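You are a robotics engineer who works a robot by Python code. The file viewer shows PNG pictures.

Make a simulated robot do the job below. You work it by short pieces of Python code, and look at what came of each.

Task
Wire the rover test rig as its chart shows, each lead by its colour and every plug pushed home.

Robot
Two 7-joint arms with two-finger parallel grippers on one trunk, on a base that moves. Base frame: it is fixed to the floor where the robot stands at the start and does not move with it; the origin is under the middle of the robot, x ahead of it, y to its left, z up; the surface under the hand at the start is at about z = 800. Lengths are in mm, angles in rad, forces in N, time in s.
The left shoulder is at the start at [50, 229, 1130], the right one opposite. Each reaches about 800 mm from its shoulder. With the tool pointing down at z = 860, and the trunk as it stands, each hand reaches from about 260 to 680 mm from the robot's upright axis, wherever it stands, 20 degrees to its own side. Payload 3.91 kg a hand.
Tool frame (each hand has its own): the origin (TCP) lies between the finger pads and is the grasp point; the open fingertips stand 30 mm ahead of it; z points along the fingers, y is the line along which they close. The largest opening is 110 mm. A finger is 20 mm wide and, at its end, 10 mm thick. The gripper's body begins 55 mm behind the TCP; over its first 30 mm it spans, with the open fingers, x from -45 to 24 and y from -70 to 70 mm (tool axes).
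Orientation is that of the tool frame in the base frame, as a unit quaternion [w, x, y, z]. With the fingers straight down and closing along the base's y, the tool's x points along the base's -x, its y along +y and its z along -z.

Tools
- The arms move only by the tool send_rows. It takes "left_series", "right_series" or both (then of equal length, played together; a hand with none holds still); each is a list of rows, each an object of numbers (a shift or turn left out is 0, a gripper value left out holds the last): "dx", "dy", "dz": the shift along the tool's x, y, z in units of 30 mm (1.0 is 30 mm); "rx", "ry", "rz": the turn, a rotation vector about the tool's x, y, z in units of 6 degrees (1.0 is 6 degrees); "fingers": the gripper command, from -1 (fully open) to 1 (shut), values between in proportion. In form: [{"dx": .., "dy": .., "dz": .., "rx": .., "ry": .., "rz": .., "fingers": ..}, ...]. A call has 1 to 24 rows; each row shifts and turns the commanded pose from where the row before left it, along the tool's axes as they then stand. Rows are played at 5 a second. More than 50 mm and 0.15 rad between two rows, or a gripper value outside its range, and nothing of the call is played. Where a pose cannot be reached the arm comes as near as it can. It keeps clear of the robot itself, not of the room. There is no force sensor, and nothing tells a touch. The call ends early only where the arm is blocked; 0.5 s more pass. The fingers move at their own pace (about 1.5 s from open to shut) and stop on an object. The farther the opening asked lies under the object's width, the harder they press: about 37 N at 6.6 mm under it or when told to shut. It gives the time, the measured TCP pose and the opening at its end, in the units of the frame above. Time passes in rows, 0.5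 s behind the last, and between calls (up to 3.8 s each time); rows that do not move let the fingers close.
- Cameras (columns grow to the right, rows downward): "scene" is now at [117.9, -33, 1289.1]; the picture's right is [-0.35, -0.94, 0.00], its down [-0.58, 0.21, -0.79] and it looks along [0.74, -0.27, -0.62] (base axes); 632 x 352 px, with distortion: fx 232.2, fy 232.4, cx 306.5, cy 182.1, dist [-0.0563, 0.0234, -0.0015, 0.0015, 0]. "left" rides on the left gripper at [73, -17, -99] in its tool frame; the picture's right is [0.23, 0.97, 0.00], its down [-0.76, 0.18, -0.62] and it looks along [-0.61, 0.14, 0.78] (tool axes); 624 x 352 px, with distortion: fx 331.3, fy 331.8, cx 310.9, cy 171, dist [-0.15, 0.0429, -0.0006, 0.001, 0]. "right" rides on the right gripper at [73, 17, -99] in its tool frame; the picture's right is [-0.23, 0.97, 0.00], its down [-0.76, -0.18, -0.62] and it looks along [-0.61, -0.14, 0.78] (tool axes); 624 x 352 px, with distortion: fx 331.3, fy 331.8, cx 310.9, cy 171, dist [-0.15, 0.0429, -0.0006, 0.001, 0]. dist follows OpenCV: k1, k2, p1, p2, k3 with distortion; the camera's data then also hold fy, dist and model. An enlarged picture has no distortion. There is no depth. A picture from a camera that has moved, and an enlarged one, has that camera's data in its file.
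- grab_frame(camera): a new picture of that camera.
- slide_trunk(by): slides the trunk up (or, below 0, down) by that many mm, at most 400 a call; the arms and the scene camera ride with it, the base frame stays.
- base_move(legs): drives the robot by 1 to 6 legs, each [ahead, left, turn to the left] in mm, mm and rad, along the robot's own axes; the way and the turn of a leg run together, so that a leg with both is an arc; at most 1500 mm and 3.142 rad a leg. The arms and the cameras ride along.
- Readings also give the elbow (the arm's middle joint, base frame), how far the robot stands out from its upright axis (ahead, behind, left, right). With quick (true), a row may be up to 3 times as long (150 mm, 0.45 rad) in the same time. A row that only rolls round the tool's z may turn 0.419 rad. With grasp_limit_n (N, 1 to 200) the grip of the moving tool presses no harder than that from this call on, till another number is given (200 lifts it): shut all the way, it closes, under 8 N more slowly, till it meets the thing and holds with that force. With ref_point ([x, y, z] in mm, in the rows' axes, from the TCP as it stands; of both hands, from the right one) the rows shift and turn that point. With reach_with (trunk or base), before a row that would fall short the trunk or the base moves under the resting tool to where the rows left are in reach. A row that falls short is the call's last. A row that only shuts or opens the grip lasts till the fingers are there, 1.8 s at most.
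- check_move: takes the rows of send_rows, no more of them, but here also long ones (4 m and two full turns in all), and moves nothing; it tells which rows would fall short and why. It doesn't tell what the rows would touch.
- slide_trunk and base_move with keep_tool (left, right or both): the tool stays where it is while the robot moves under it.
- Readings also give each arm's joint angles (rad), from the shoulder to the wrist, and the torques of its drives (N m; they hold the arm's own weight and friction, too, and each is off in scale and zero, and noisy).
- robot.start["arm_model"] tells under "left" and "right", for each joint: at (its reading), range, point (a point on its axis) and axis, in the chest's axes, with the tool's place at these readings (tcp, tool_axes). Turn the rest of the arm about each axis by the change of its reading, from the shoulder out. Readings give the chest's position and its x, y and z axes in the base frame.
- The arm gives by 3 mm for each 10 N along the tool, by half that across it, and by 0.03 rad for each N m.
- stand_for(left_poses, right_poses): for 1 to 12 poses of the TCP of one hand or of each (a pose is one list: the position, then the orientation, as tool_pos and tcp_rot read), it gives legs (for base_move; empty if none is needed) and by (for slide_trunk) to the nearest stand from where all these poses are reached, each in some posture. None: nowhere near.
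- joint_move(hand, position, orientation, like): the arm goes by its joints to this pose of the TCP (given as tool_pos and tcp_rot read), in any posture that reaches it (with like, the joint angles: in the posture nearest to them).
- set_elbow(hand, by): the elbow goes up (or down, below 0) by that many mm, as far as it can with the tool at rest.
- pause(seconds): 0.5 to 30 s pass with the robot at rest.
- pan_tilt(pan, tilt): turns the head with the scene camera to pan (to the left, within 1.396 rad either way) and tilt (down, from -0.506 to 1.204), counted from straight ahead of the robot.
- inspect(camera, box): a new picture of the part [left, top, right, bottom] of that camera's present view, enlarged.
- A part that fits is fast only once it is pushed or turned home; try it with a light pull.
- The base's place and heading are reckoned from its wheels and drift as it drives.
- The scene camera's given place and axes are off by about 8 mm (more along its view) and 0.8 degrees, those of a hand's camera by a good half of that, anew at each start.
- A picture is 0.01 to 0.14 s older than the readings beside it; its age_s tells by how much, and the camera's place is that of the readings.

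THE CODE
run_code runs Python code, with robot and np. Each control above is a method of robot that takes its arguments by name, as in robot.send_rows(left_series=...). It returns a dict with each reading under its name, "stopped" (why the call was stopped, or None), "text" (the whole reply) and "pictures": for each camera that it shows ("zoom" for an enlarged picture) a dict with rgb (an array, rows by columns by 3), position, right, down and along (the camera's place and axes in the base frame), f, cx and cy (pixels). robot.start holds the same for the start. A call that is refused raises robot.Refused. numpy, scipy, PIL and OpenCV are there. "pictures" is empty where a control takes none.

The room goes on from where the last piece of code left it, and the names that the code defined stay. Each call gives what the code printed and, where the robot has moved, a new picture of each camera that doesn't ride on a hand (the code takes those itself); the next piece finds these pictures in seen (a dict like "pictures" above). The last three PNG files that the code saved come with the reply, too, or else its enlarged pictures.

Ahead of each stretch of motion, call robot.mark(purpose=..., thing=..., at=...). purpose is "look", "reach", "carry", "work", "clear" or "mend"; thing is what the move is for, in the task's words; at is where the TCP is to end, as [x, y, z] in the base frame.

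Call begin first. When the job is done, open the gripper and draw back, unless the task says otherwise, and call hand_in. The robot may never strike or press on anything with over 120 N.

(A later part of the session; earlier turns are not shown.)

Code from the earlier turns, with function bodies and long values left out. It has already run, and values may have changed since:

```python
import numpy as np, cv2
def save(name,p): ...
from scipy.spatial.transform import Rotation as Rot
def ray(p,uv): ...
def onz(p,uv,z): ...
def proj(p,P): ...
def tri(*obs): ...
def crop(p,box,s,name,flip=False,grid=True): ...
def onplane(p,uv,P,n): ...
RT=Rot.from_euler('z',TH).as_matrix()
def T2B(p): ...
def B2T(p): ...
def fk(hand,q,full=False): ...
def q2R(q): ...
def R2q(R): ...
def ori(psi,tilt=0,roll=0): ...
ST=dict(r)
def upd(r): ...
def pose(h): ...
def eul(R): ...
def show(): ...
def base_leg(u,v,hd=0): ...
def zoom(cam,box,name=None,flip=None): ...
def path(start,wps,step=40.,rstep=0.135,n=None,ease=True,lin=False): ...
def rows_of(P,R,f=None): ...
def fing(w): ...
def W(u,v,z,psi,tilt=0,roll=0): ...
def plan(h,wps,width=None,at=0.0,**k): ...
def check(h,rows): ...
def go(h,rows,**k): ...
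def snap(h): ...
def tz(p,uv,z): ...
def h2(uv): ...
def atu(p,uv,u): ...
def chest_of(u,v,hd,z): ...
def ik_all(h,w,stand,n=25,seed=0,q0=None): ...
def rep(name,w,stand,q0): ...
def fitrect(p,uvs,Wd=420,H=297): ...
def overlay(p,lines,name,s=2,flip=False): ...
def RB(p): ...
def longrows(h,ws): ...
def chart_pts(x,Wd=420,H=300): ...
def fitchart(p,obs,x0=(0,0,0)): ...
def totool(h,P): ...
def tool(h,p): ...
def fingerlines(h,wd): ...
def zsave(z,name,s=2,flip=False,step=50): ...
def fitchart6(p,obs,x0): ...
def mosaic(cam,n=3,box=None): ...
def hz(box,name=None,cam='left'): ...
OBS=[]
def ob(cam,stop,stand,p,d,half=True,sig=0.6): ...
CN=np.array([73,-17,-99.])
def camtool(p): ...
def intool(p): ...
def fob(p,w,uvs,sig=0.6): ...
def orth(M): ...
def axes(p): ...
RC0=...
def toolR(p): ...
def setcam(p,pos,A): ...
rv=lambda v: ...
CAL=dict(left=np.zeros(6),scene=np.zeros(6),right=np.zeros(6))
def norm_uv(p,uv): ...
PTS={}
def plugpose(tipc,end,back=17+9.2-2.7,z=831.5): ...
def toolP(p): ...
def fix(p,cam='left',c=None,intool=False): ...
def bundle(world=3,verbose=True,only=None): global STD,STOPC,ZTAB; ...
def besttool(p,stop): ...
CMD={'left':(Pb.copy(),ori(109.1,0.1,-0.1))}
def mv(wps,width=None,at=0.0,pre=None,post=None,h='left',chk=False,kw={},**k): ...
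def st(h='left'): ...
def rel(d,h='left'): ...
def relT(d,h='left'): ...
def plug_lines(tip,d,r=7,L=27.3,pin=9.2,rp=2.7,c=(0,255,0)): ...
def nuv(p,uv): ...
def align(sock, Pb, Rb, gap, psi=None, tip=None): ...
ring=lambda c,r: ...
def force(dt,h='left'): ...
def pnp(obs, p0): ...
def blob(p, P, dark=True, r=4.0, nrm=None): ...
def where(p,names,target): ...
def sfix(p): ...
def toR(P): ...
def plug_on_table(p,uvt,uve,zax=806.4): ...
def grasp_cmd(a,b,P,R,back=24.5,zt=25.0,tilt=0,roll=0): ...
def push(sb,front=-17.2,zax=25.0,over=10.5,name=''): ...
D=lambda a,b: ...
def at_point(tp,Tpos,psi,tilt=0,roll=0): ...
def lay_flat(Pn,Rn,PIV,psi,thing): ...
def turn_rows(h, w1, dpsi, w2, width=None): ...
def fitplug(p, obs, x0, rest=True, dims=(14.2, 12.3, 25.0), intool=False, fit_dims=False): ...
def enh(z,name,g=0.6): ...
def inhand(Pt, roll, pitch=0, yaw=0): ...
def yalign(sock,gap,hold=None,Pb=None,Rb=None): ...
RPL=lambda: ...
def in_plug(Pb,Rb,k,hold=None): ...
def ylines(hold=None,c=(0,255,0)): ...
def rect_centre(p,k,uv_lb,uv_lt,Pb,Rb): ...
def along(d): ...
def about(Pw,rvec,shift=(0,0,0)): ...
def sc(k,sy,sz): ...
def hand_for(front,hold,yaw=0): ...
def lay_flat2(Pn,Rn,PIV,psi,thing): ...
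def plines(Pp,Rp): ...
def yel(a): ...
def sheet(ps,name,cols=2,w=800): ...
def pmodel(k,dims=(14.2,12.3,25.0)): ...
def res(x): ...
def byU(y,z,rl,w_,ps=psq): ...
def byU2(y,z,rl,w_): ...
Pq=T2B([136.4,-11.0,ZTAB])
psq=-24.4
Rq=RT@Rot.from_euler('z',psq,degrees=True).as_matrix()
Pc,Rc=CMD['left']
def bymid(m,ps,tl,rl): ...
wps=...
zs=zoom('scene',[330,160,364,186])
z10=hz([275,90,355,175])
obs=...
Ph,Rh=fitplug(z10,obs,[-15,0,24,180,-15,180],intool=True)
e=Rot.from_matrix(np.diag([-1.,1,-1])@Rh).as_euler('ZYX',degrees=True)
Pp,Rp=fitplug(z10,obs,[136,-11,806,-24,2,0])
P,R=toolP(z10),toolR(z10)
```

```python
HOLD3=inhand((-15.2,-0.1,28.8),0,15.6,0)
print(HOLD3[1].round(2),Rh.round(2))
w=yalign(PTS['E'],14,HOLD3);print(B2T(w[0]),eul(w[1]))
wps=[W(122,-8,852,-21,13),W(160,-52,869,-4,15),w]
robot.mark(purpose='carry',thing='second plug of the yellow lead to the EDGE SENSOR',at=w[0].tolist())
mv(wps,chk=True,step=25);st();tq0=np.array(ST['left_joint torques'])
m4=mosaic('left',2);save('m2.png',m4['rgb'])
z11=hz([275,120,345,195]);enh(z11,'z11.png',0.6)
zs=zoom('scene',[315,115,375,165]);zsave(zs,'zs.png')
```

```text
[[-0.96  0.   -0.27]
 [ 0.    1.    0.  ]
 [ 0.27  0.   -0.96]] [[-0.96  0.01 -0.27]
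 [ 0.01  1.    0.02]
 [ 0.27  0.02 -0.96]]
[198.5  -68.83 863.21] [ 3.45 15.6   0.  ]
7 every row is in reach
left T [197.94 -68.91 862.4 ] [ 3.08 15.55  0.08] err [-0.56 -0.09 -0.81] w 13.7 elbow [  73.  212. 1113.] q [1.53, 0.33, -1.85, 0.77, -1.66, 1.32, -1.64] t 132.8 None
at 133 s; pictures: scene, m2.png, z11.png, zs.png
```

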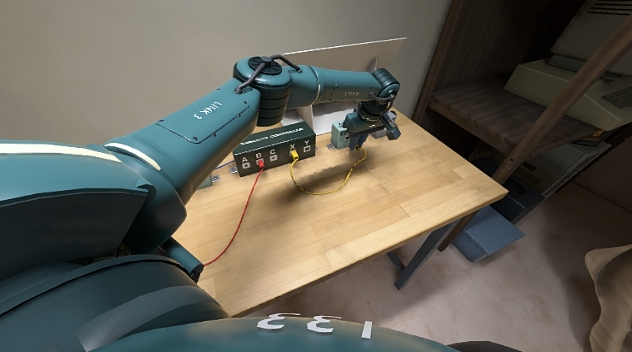

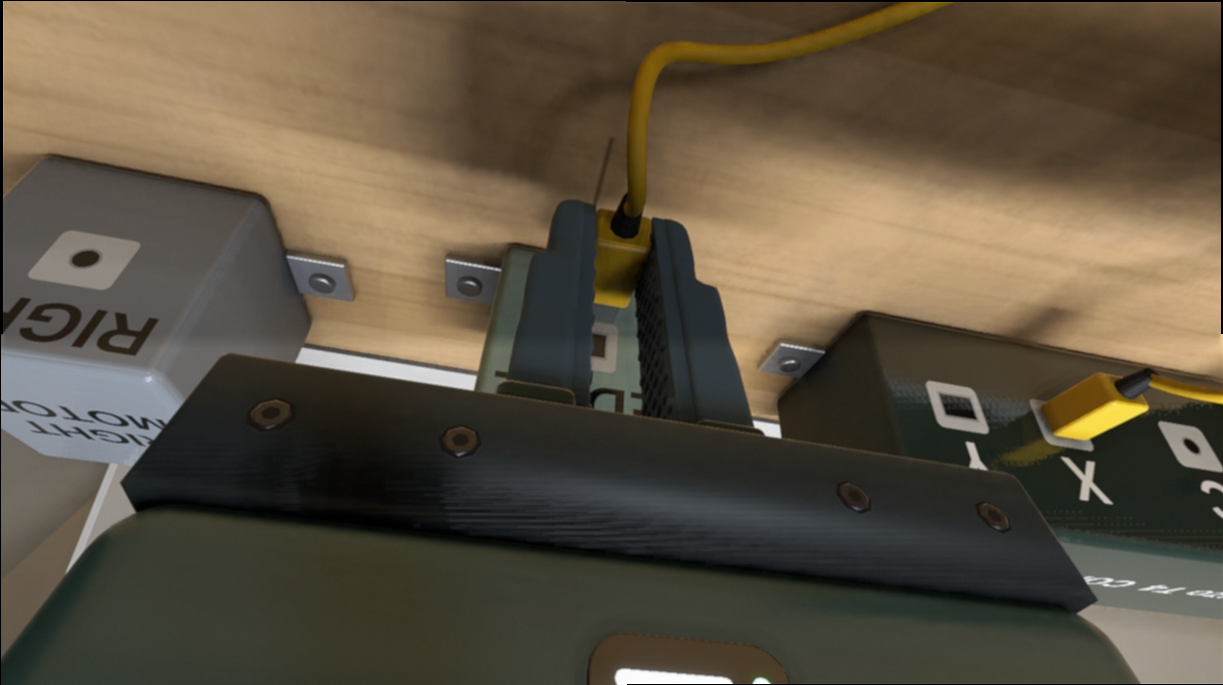

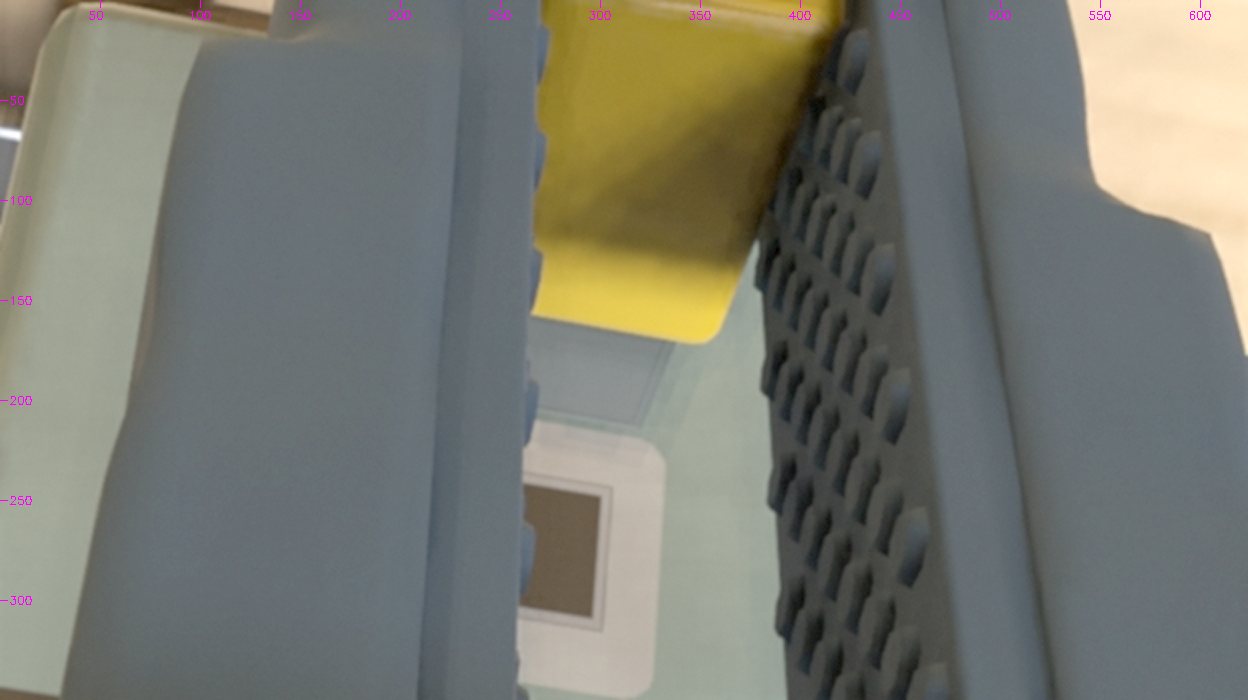

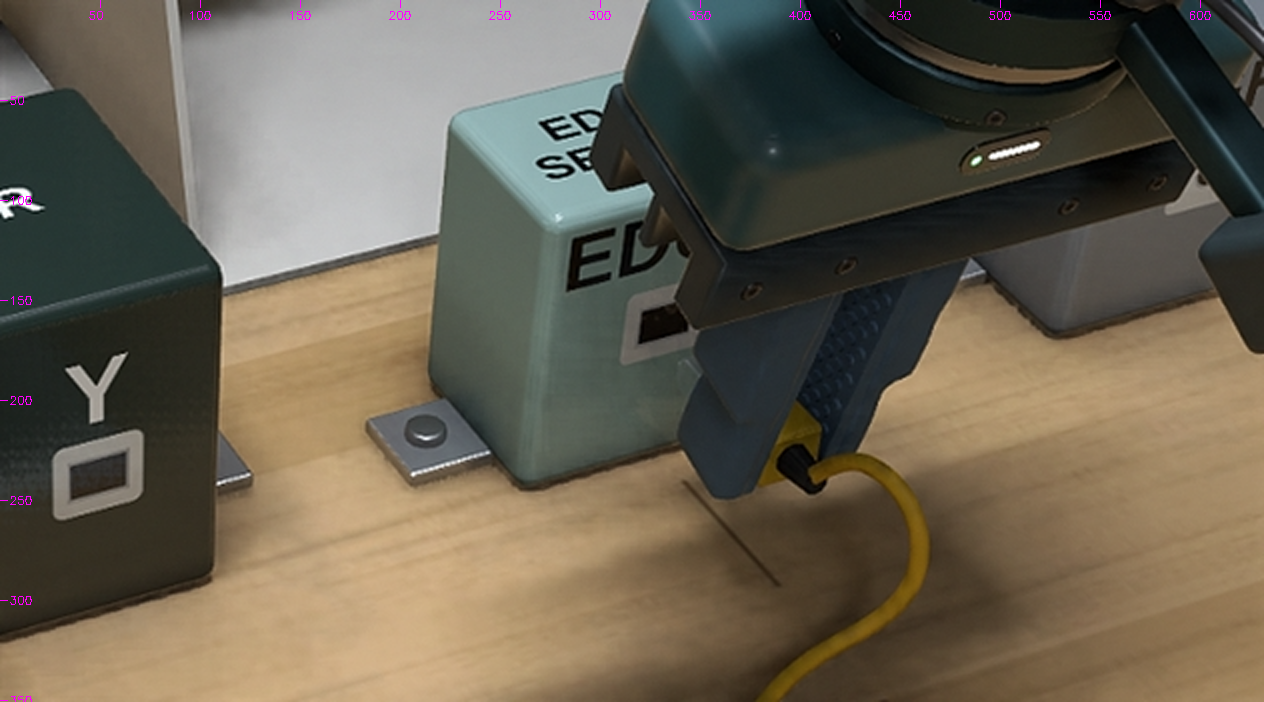

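```python
zA=hz([150,115,270,180]);zB=hz([20,110,130,175]);zC=hz([385,160,585,270])
a=enh(zA,'zA.png',0.6);b=enh(zB,'zB.png',0.6);c=enh(zC,'zC.png',0.6)
for z_,k in((zA,'sER'),(zA,'sRL'),(zB,'RM'),(zC,'sCR'),(zC,'Y'),(zC,'C')): print(k,(proj(fix(z_),PTS[k])*2+0.5).round(1))
print([ (proj(fix(z11),sc('E',1,s))*2+.5).round(1) for s in(-1,1)])
print(sorted({(o[0],str(o[1]),o[2]) for o in OBS}))
```

```text
sER [821.8 325.6]
sRL [-33.  309.8]
RM [155.  247.8]
sCR [163.3 187.9]
Y [703.7 321.6]
C [1448.3  445.1]
[array([600.4, 496.2]), array([591.4, 619. ])]
[('left', '10', 3), ('left', '11', 3), ('left', '12', 3), ('left', '13', 3), ('left', '21', 4), ('left', '23', 4), ('left', '28', 4), ('left', '34', 4), ('left', '4', 3), ('left', '5', 3), ('left', '7', 3), ('left', '8', 3), ('left', '9', 3), ('right', 'r', 3), ('scene', 's13', 3), ('scene', 's21', 4), ('scene', 's32', 4), ('scene', 's34', 4), ('scene', 's7', 3), ('scene', 's8', 3), ('scene', 's9', 3)]
at 133 s; pictures: zA.png, zB.png, zC.png
```

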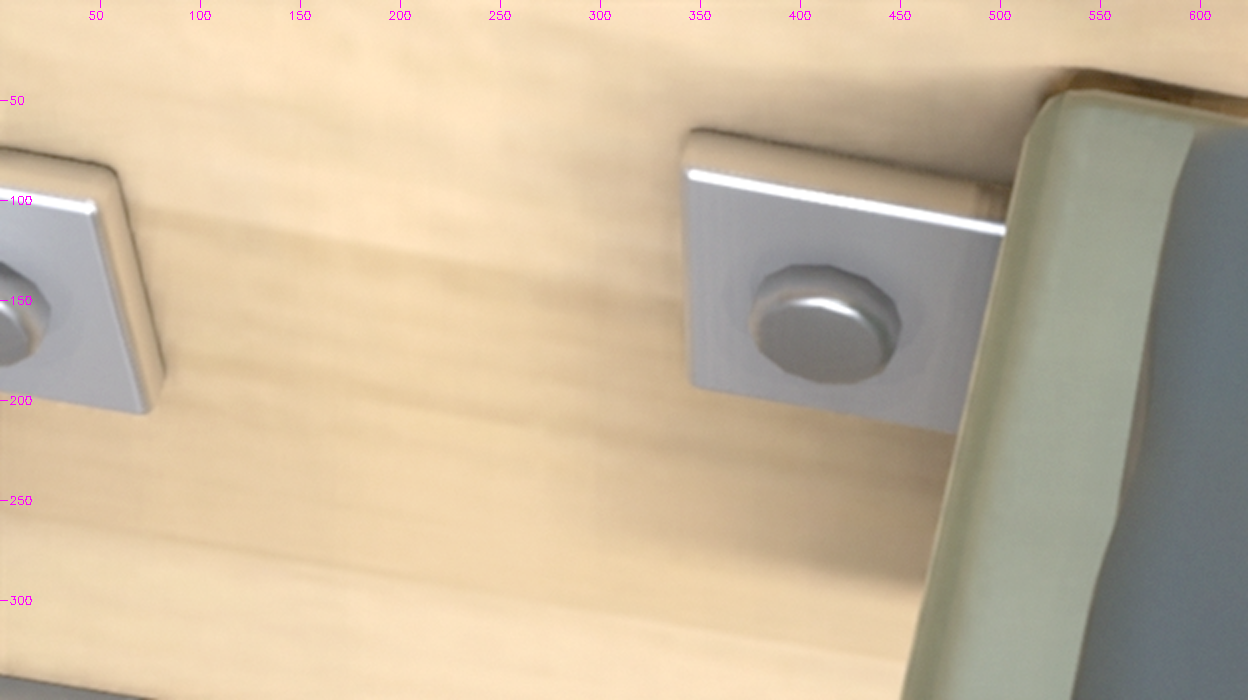

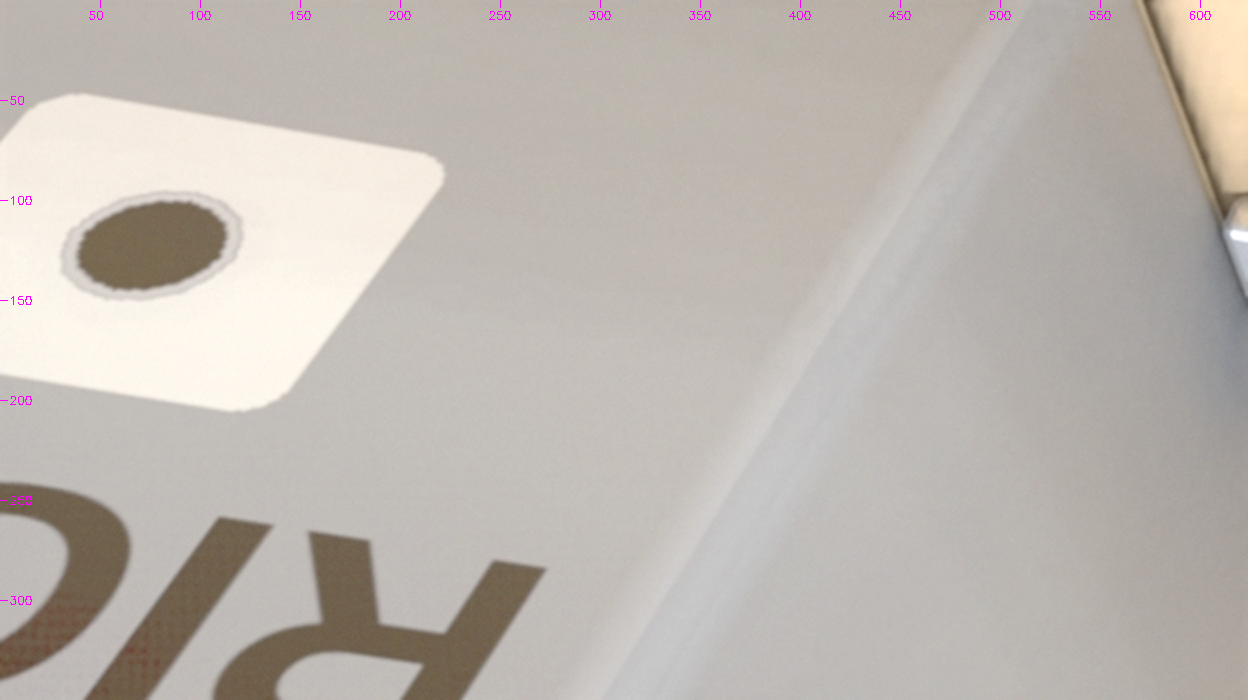

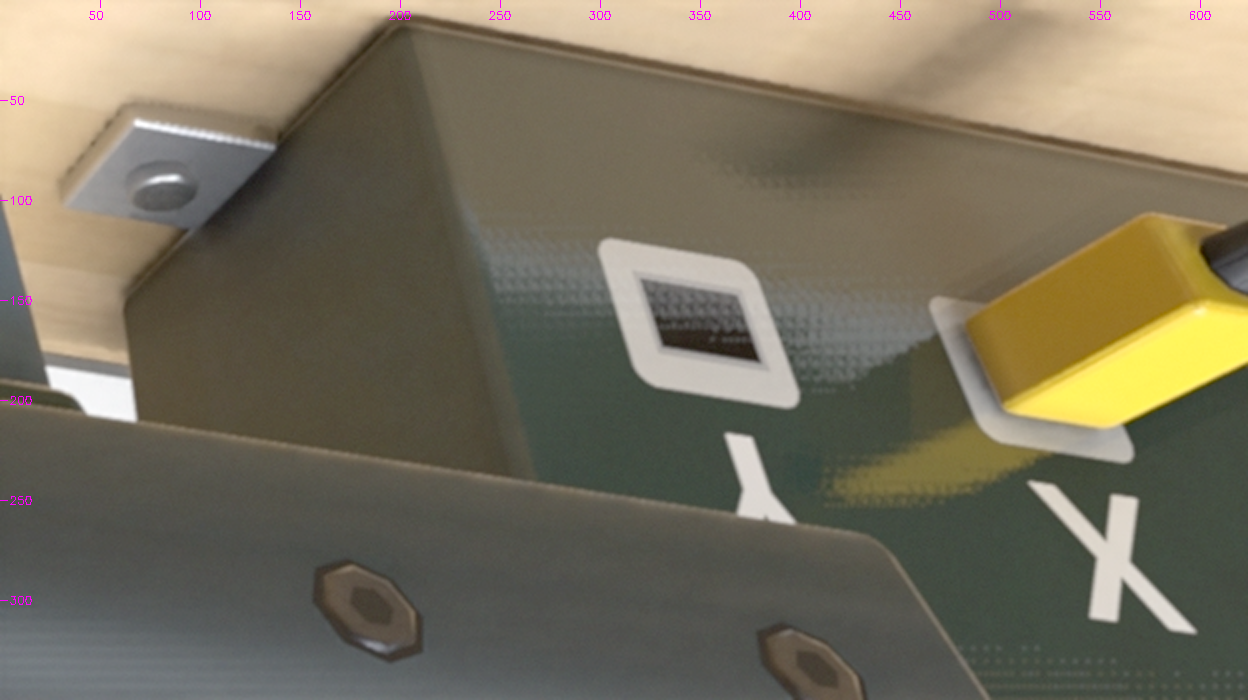

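```python
O=[(zA,'sER',h2((825,338))),(zB,'RM',h2((152,245))),(zC,'sCR',h2((163,192))),(zC,'Y',h2((701,320))),(z11,sc('E',1,-1),h2((601,495))),(z11,sc('E',1,1),h2((594,618)))]
Pb,Rb=pnp(O,z11);print(B2T(Pb),eul(Rb))
d=in_plug(Pb,Rb,'E',HOLD3)
uvE=rect_centre(z11,'E',(601,495),(594,618),Pb,Rb)
fb=setcam(z11,Pb+Rb@(CN+RC0@CAL['left'][:3]),Rb@RC0@rv(CAL['left'][3:]/1000))
Eb=onplane(fb,uvE,PTS['E'],RPL()[:,0]);print('E seen',B2T(Eb),'in plug',(Rb@HOLD3[1]).T@(Eb-Pb-Rb@HOLD3[0]))
q=dict(enh(z11,'z11.png',0.6));overlay(fix(q,intool=True),ylines(HOLD3),'z11o.png')
```

```text
pnp [-0.02 -0.17  0.06 -0.8   2.59 -1.08] [-1.2 -4.1  0.7  1.3 -0.1 -1.   0.9  1.   0.3  1.2 -0.5  1. ]
[197.87 -69.26 862.08] [ 3.15 15.42  0.12]
E in plug frame [28.22  0.61  1.29] plug yaw,pitch,roll to socket [-0.3   0.18  0.12]
hole side [0.   0.11 9.01]
E seen [248.3  -65.92 839.37] in plug [28.22  0.61  1.1 ]
at 133 s; pictures: z11.png, z11o.png
```

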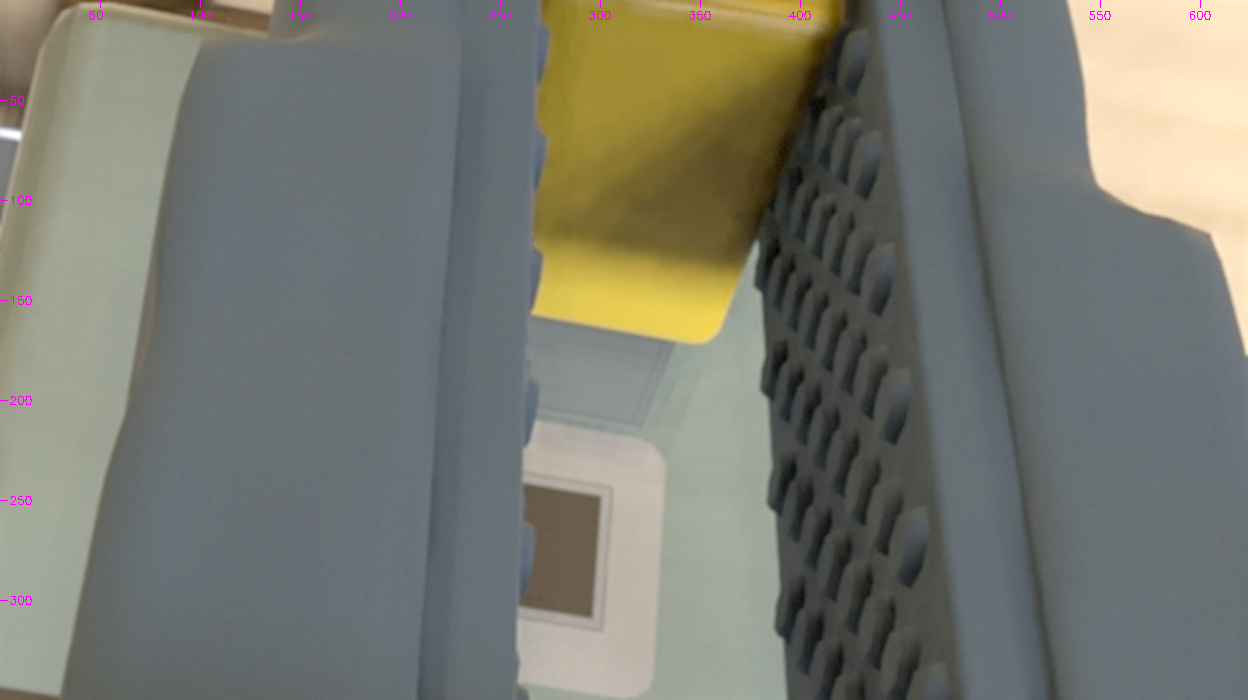

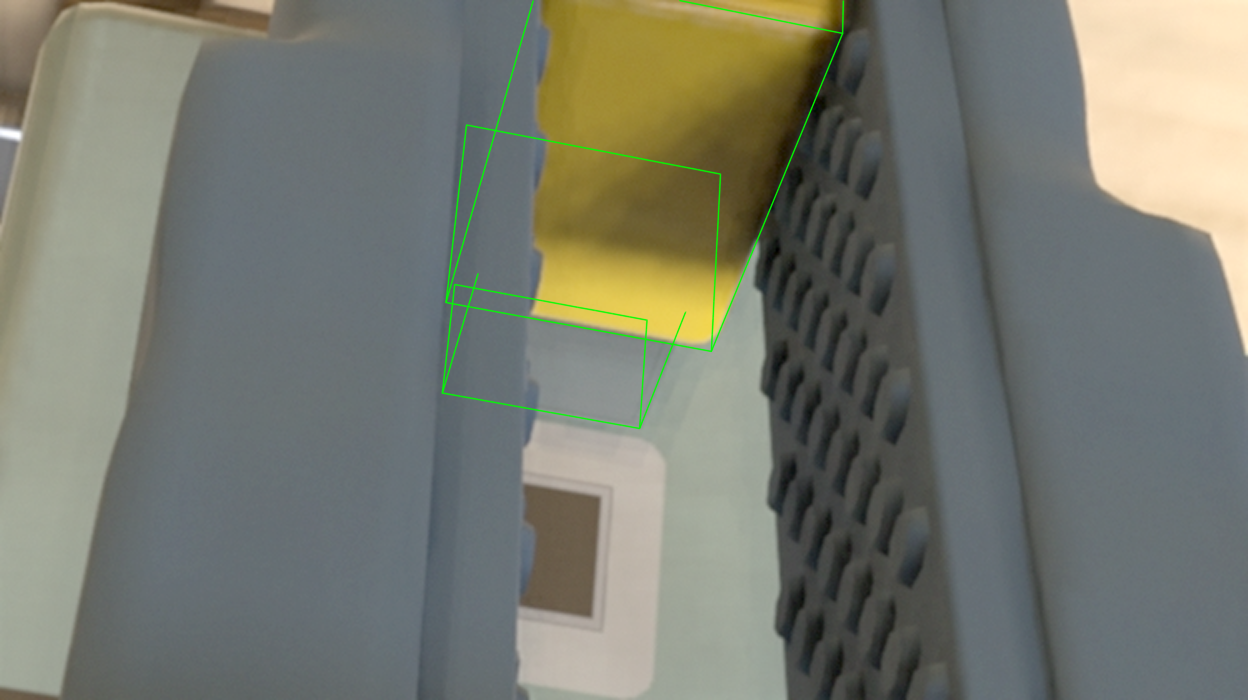

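```python
w=yalign(Eb,1.0,HOLD3,Pb,Rb);print(B2T(w[0]),eul(w[1]))
robot.mark(purpose='carry',thing='second plug of the yellow lead to the EDGE SENSOR socket',at=w[0].tolist())
mv([w],n=3);st();tq0=np.array(ST['left_joint torques'])
z12=hz([275,120,345,195]);q=enh(z12,'z11.png',0.6)
zA=hz([130,120,270,190]);zB=hz([0,110,130,180]);zC=hz([385,160,585,270])
sheet([enh(z_,'tmp.png',0.6) for z_ in(zA,zB,zC)],'zA.png',cols=1,w=1248)
enh(z12,'z11.png',0.6)
for z_,k in((zA,'sER'),(zA,'sRL'),(zB,'RM'),(zC,'sCR'),(zC,'Y')): print(k,(proj(fix(z_),PTS[k])*2+0.5).round(1))
```

```text
[212.1  -67.61 864.15] [ 3.75 15.78 -0.12]
left T [212.03 -66.82 864.2 ] [ 3.67 15.64  0.13] err [-0.08  0.79  0.05] w 13.7 elbow [  73.  208. 1106.] q [1.52, 0.32, -1.85, 0.7, -1.65, 1.31, -1.69] t 133.8 None
sER [866.1 119.4]
sRL [ 99.2 101.8]
RM [175.9  44.8]
sCR [193.  123.8]
Y [767.7 252.7]
at 134 s; pictures: scene, tmp.png, z11.png
```

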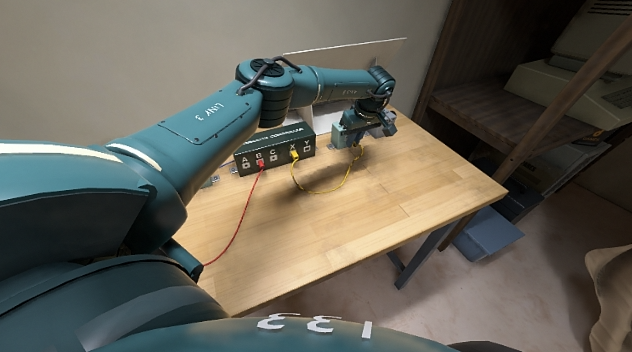

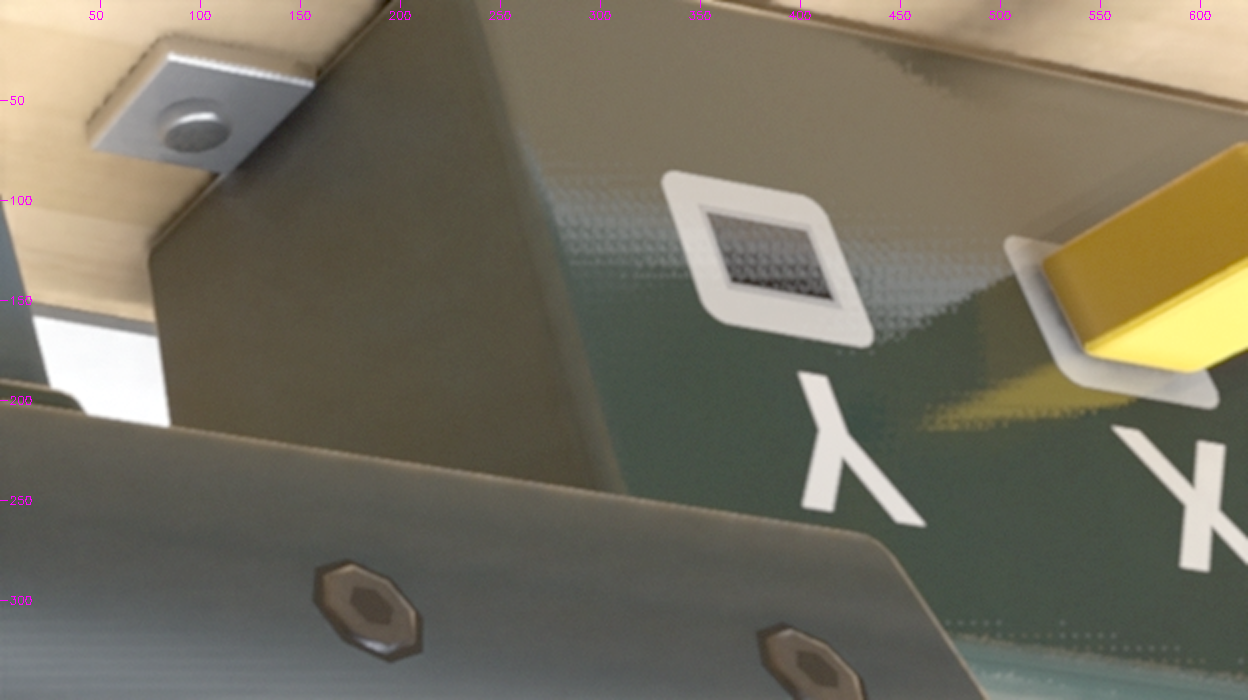

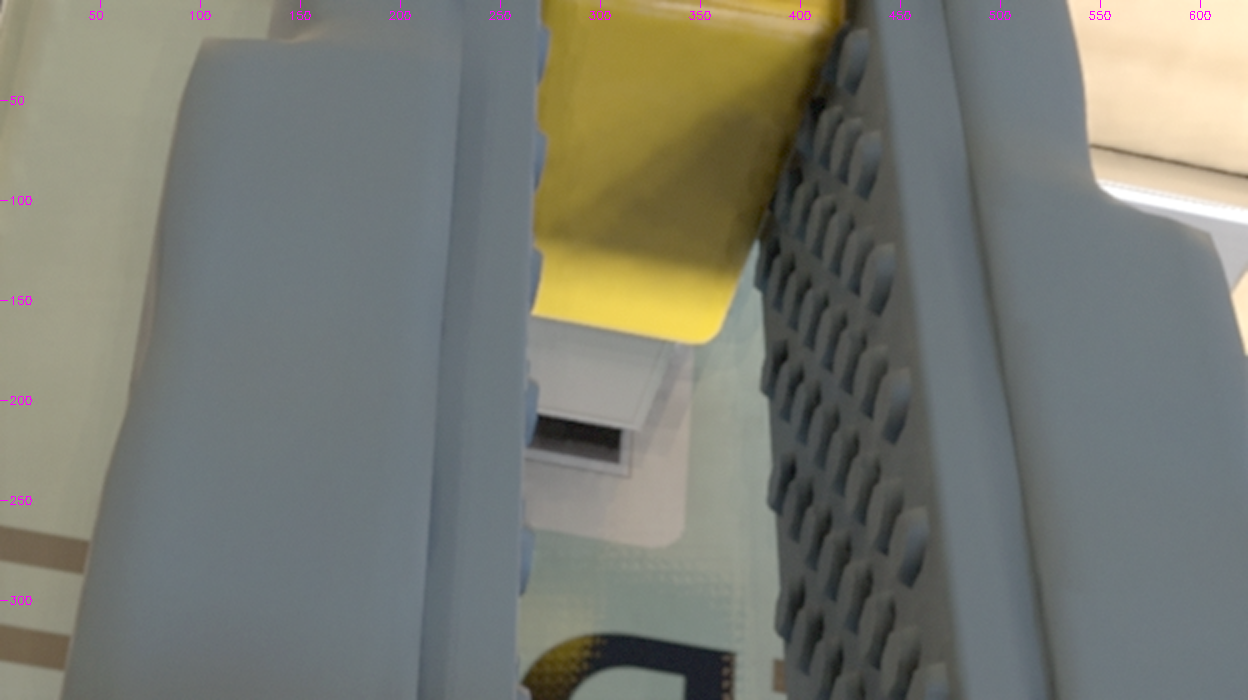

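```python
O=[(zC,'sCR',h2((197,130))),(zC,'Y',h2((769,255))),(zB,'RM',blob(zB,PTS['RM'])),(z12,sc('E',1,1)+Eb-PTS['E'],h2((620,464)))]
Pb,Rb=pnp(O,z12);print(B2T(Pb),eul(Rb))
fb=setcam(z12,Pb+Rb@(CN+RC0@CAL['left'][:3]),Rb@RC0@rv(CAL['left'][3:]/1000))
Eb2=onplane(fb,h2((620,464)),PTS['E'],RPL()[:,0])-RPL()@[0,6.2,4.5];print('E seen',B2T(Eb2),'in plug',(Rb@HOLD3[1]).T@(Eb2-Pb-Rb@HOLD3[0]))
in_plug(Pb,Rb,'E',HOLD3)
```

```text
pnp [ 0.03 -0.37 -0.59 -0.61  0.3  -1.1 ] [-0.8 -1.   1.   1.1  0.2  0.5 -0.5 -0.7]
[212.1  -67.12 863.17] [ 3.72 15.66  0.07]
E seen [248.29 -65.85 839.47] in plug [13.79 -1.02 -0.09]
E in plug frame [13.79 -1.09  0.  ] plug yaw,pitch,roll to socket [ 0.27 -0.06  0.07]
at 134 s; pictures: none, as the robot has not moved
```

```python
Pc,Rc=CMD['left'];Rr=RPL();Rn=Rot.from_euler('z',-0.2,degrees=True).as_matrix()@Rc
w0=(Pc+Rr@[-0.3,-0.85,0],Rn);w1=(Pc+Rr@[7.0,-0.85,0],Rn)
robot.mark(purpose='work',thing='second plug of the yellow lead into the EDGE SENSOR socket',at=w1[0].tolist())
rows=rows_of(np.array([Pc,w0[0],0.6*w0[0]+0.4*w1[0],w1[0]]),np.array([Rc,Rn,Rn,Rn]))
r=go('left',rows);CMD['left']=pose('left') if r['stopped'] else w1;st();print('force',force(np.array(ST['left_joint torques'])-tq0))
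z13=hz([275,120,345,195]);q=enh(z13,'z11.png',0.6)
zC=hz([385,160,585,270],'zC.png');zB=hz([0,90,130,165])
```

```text
left T [216.81 -68.14 864.  ] [ 3.56 15.64  0.14] err [-2.33 -0.09 -0.15] w 13.7 elbow [  66.  206. 1107.] q [1.52, 0.3, -1.84, 0.65, -1.64, 1.31, -1.72] t 134.7 None
force [ 3.63 -0.75 -2.02]
at 135 s; pictures: scene, z11.png, zC.png
```

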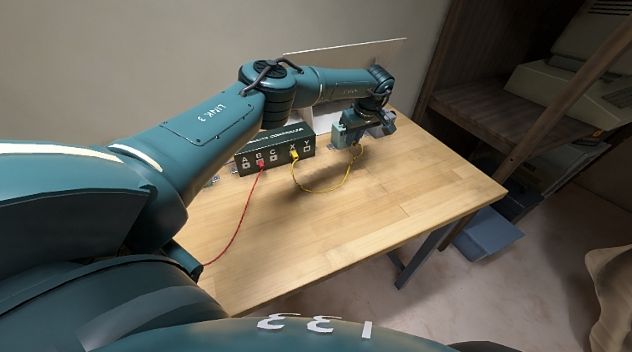

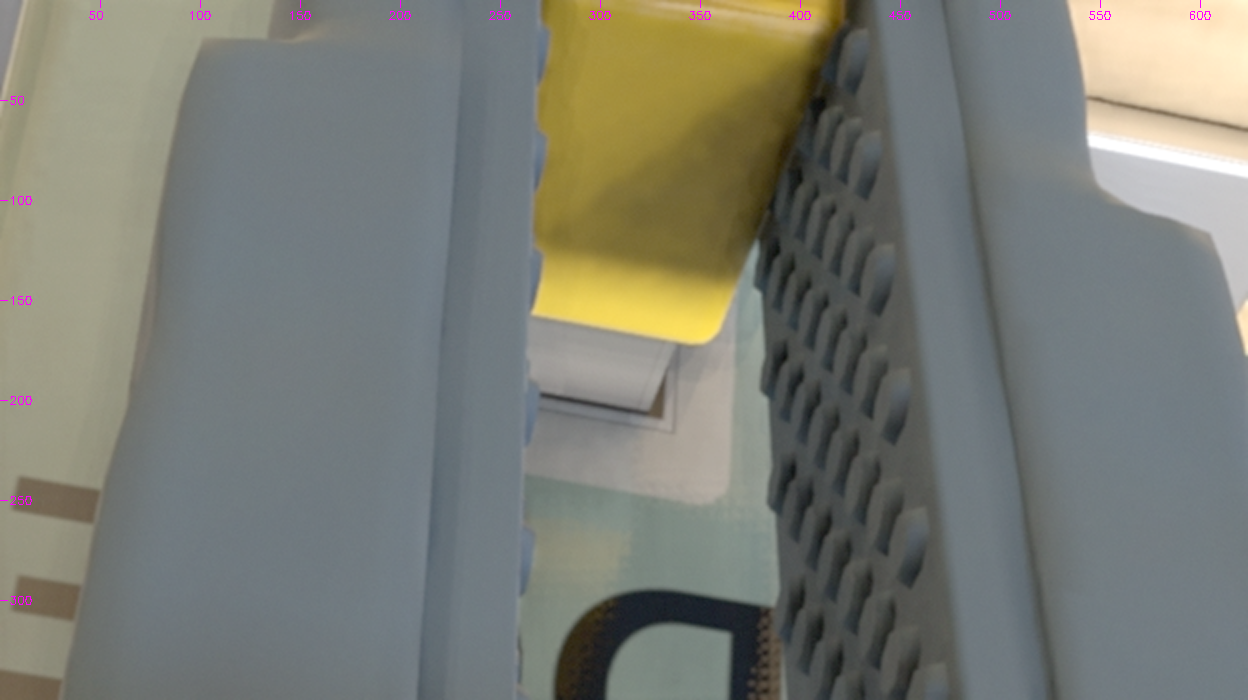

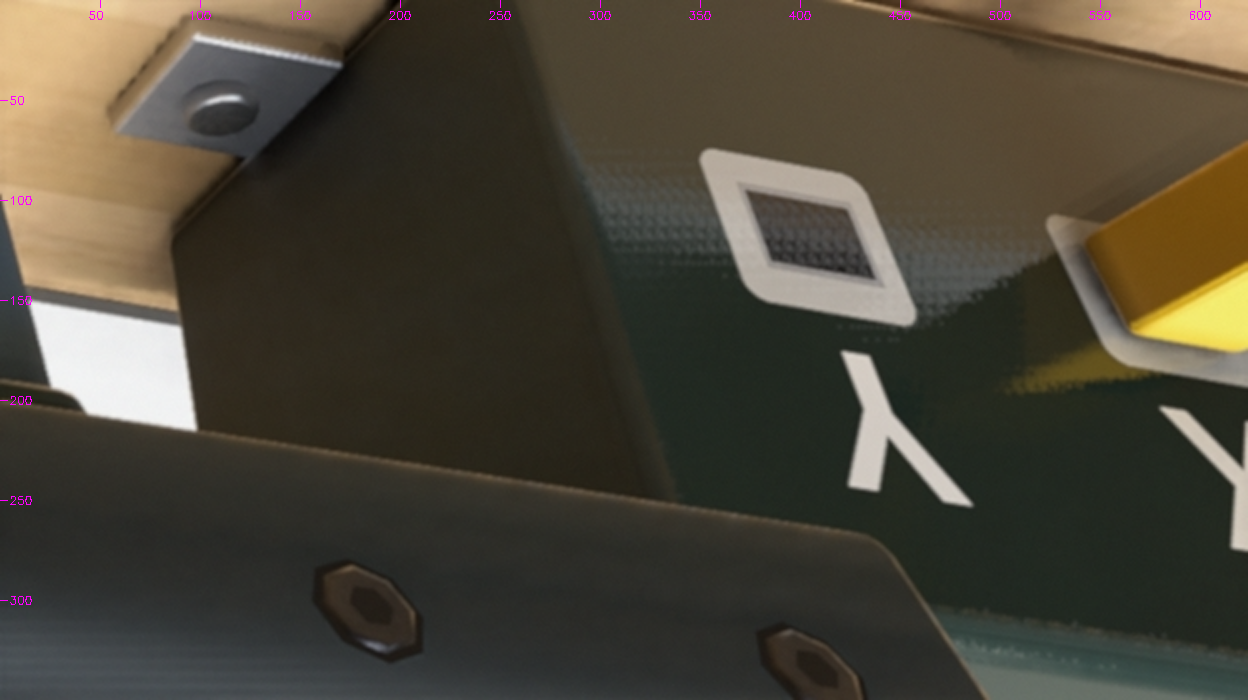

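```python
w=along(17.3)
robot.mark(purpose='work',thing='second plug of the yellow lead, pushed home in the EDGE SENSOR',at=(w[0]-RPL()[:,0]*10.5).tolist())
mv([w],n=5,lin=True,ease=False);st();print('force',force(np.array(ST['left_joint torques'])-tq0))
z14=hz([275,120,345,195]);q=enh(z14,'z11.png',0.6)
zC=hz([385,160,585,270],'zC.png');zB=hz([0,80,130,155])
zs=zoom('scene',[328,122,362,148]);enh(zs,'zs.png',0.7)
```

```text
left T [226.13 -67.26 864.4 ] [ 3.63 14.64  0.58] err [-10.28  -0.26   0.25] w 13.7 elbow [  59.  193. 1100.] q [1.5, 0.26, -1.83, 0.53, -1.62, 1.32, -1.81] t 136.0 None
force [18.17 -6.35 -2.94]
at 136 s; pictures: scene, z11.png, zC.png, zs.png
```

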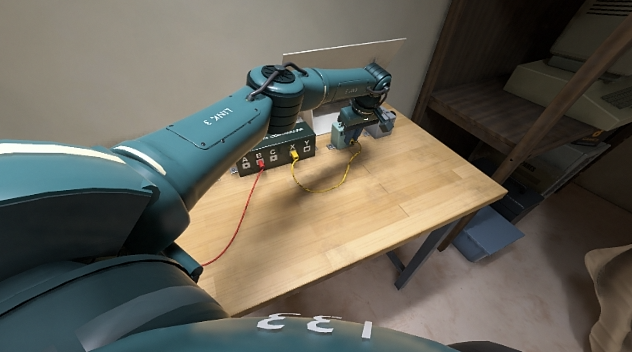

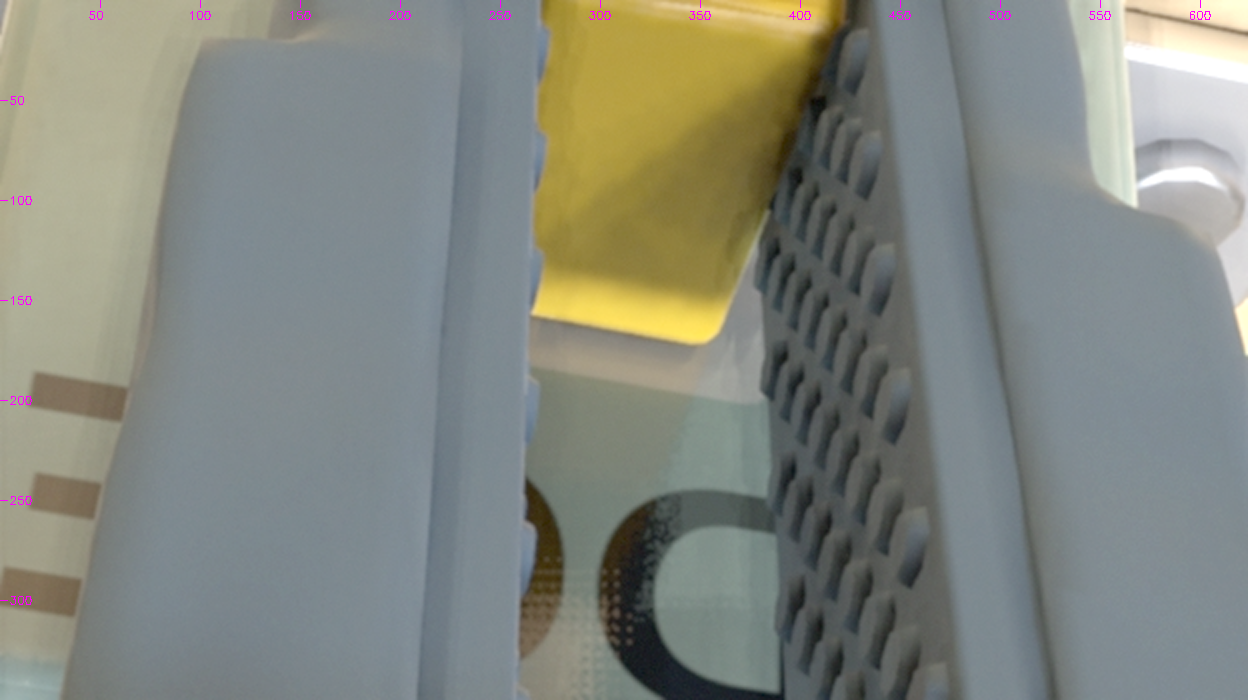

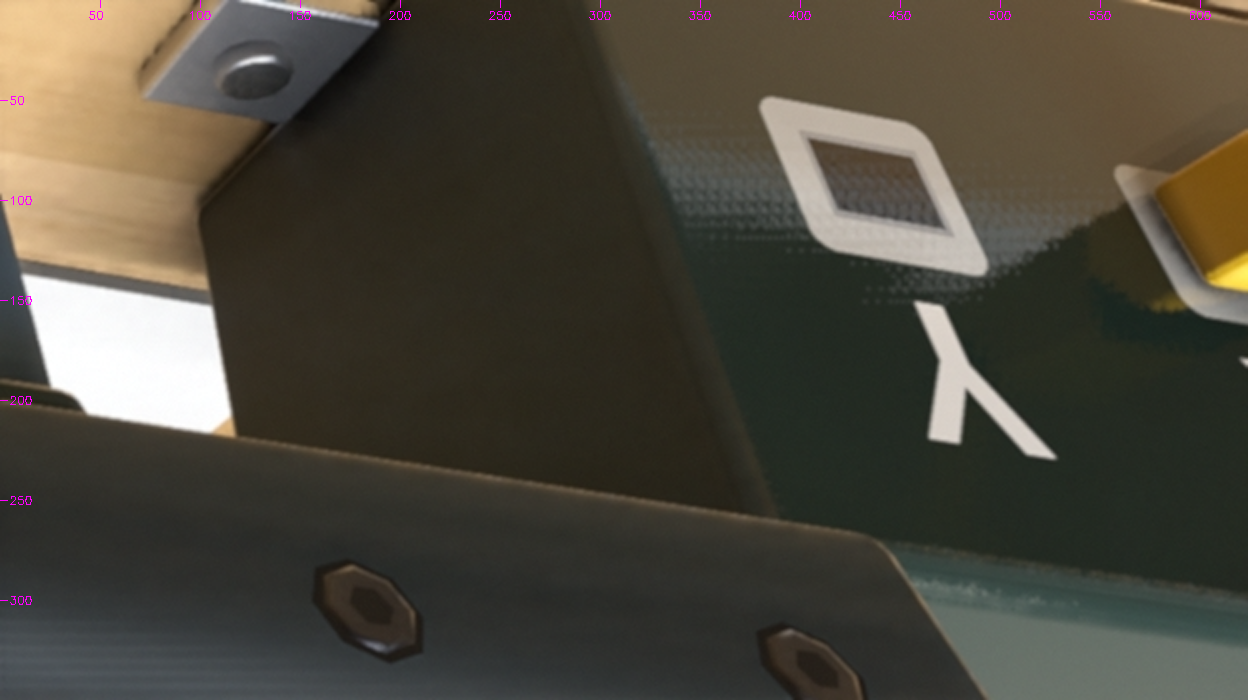

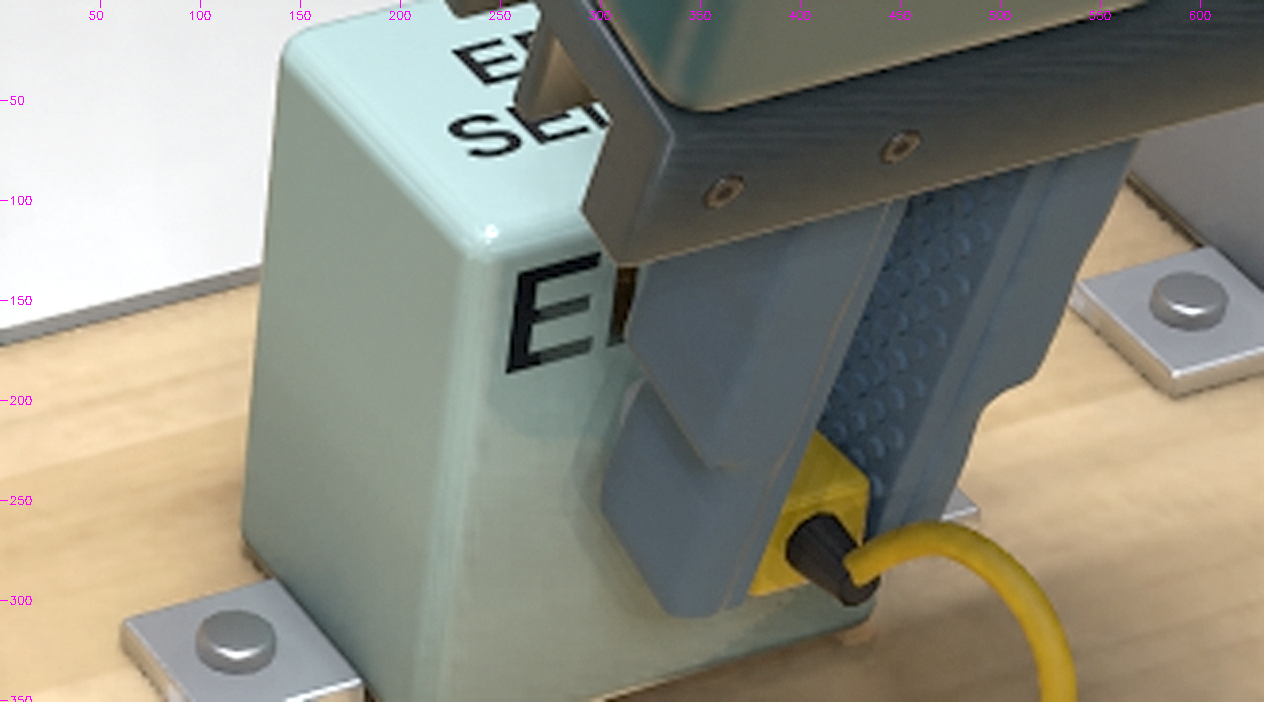

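```python
Pb,Rb=pnp([(zC,'sCR',h2((254,75))),(zC,'Y',h2((873,186))),(zB,'RM',blob(zB,PTS['RM']))],z14);in_plug(Pb,Rb,'E',HOLD3)
w=along(-13.5)
robot.mark(purpose='work',thing='second plug of the yellow lead, tried with a light pull',at=(w[0]+RPL()[:,0]*3).tolist())
mv([w],n=3,lin=True,ease=False);st();print('force',force(np.array(ST['left_joint torques'])-tq0))
z15=hz([275,120,345,195]);q=enh(z15,'z11.png',0.6)
zC=hz([385,160,585,270],'zC.png');zB=hz([0,80,130,155])
zs=zoom('scene',[140,110,400,230]);enh(zs,'zs.png',0.8)
```

```text
pnp [ 1.35  1.05 -2.23 -1.59 -0.06  0.55] [-3.  -0.4  1.7  0.6  0.5 -0.3]
E in plug frame [-1.   -1.4   1.25] plug yaw,pitch,roll to socket [0.17 0.96 0.62]
left T [224.67 -66.39 863.9 ] [ 3.63 16.02 -0.05] err [ 1.74  1.43 -0.25] w 13.7 elbow [  64.  205. 1105.] q [1.51, 0.3, -1.84, 0.62, -1.65, 1.3, -1.74] t 136.8 None
force [-4.23  2.37 -1.25]
at 137 s; pictures: scene, z11.png, zC.png, zs.png
```

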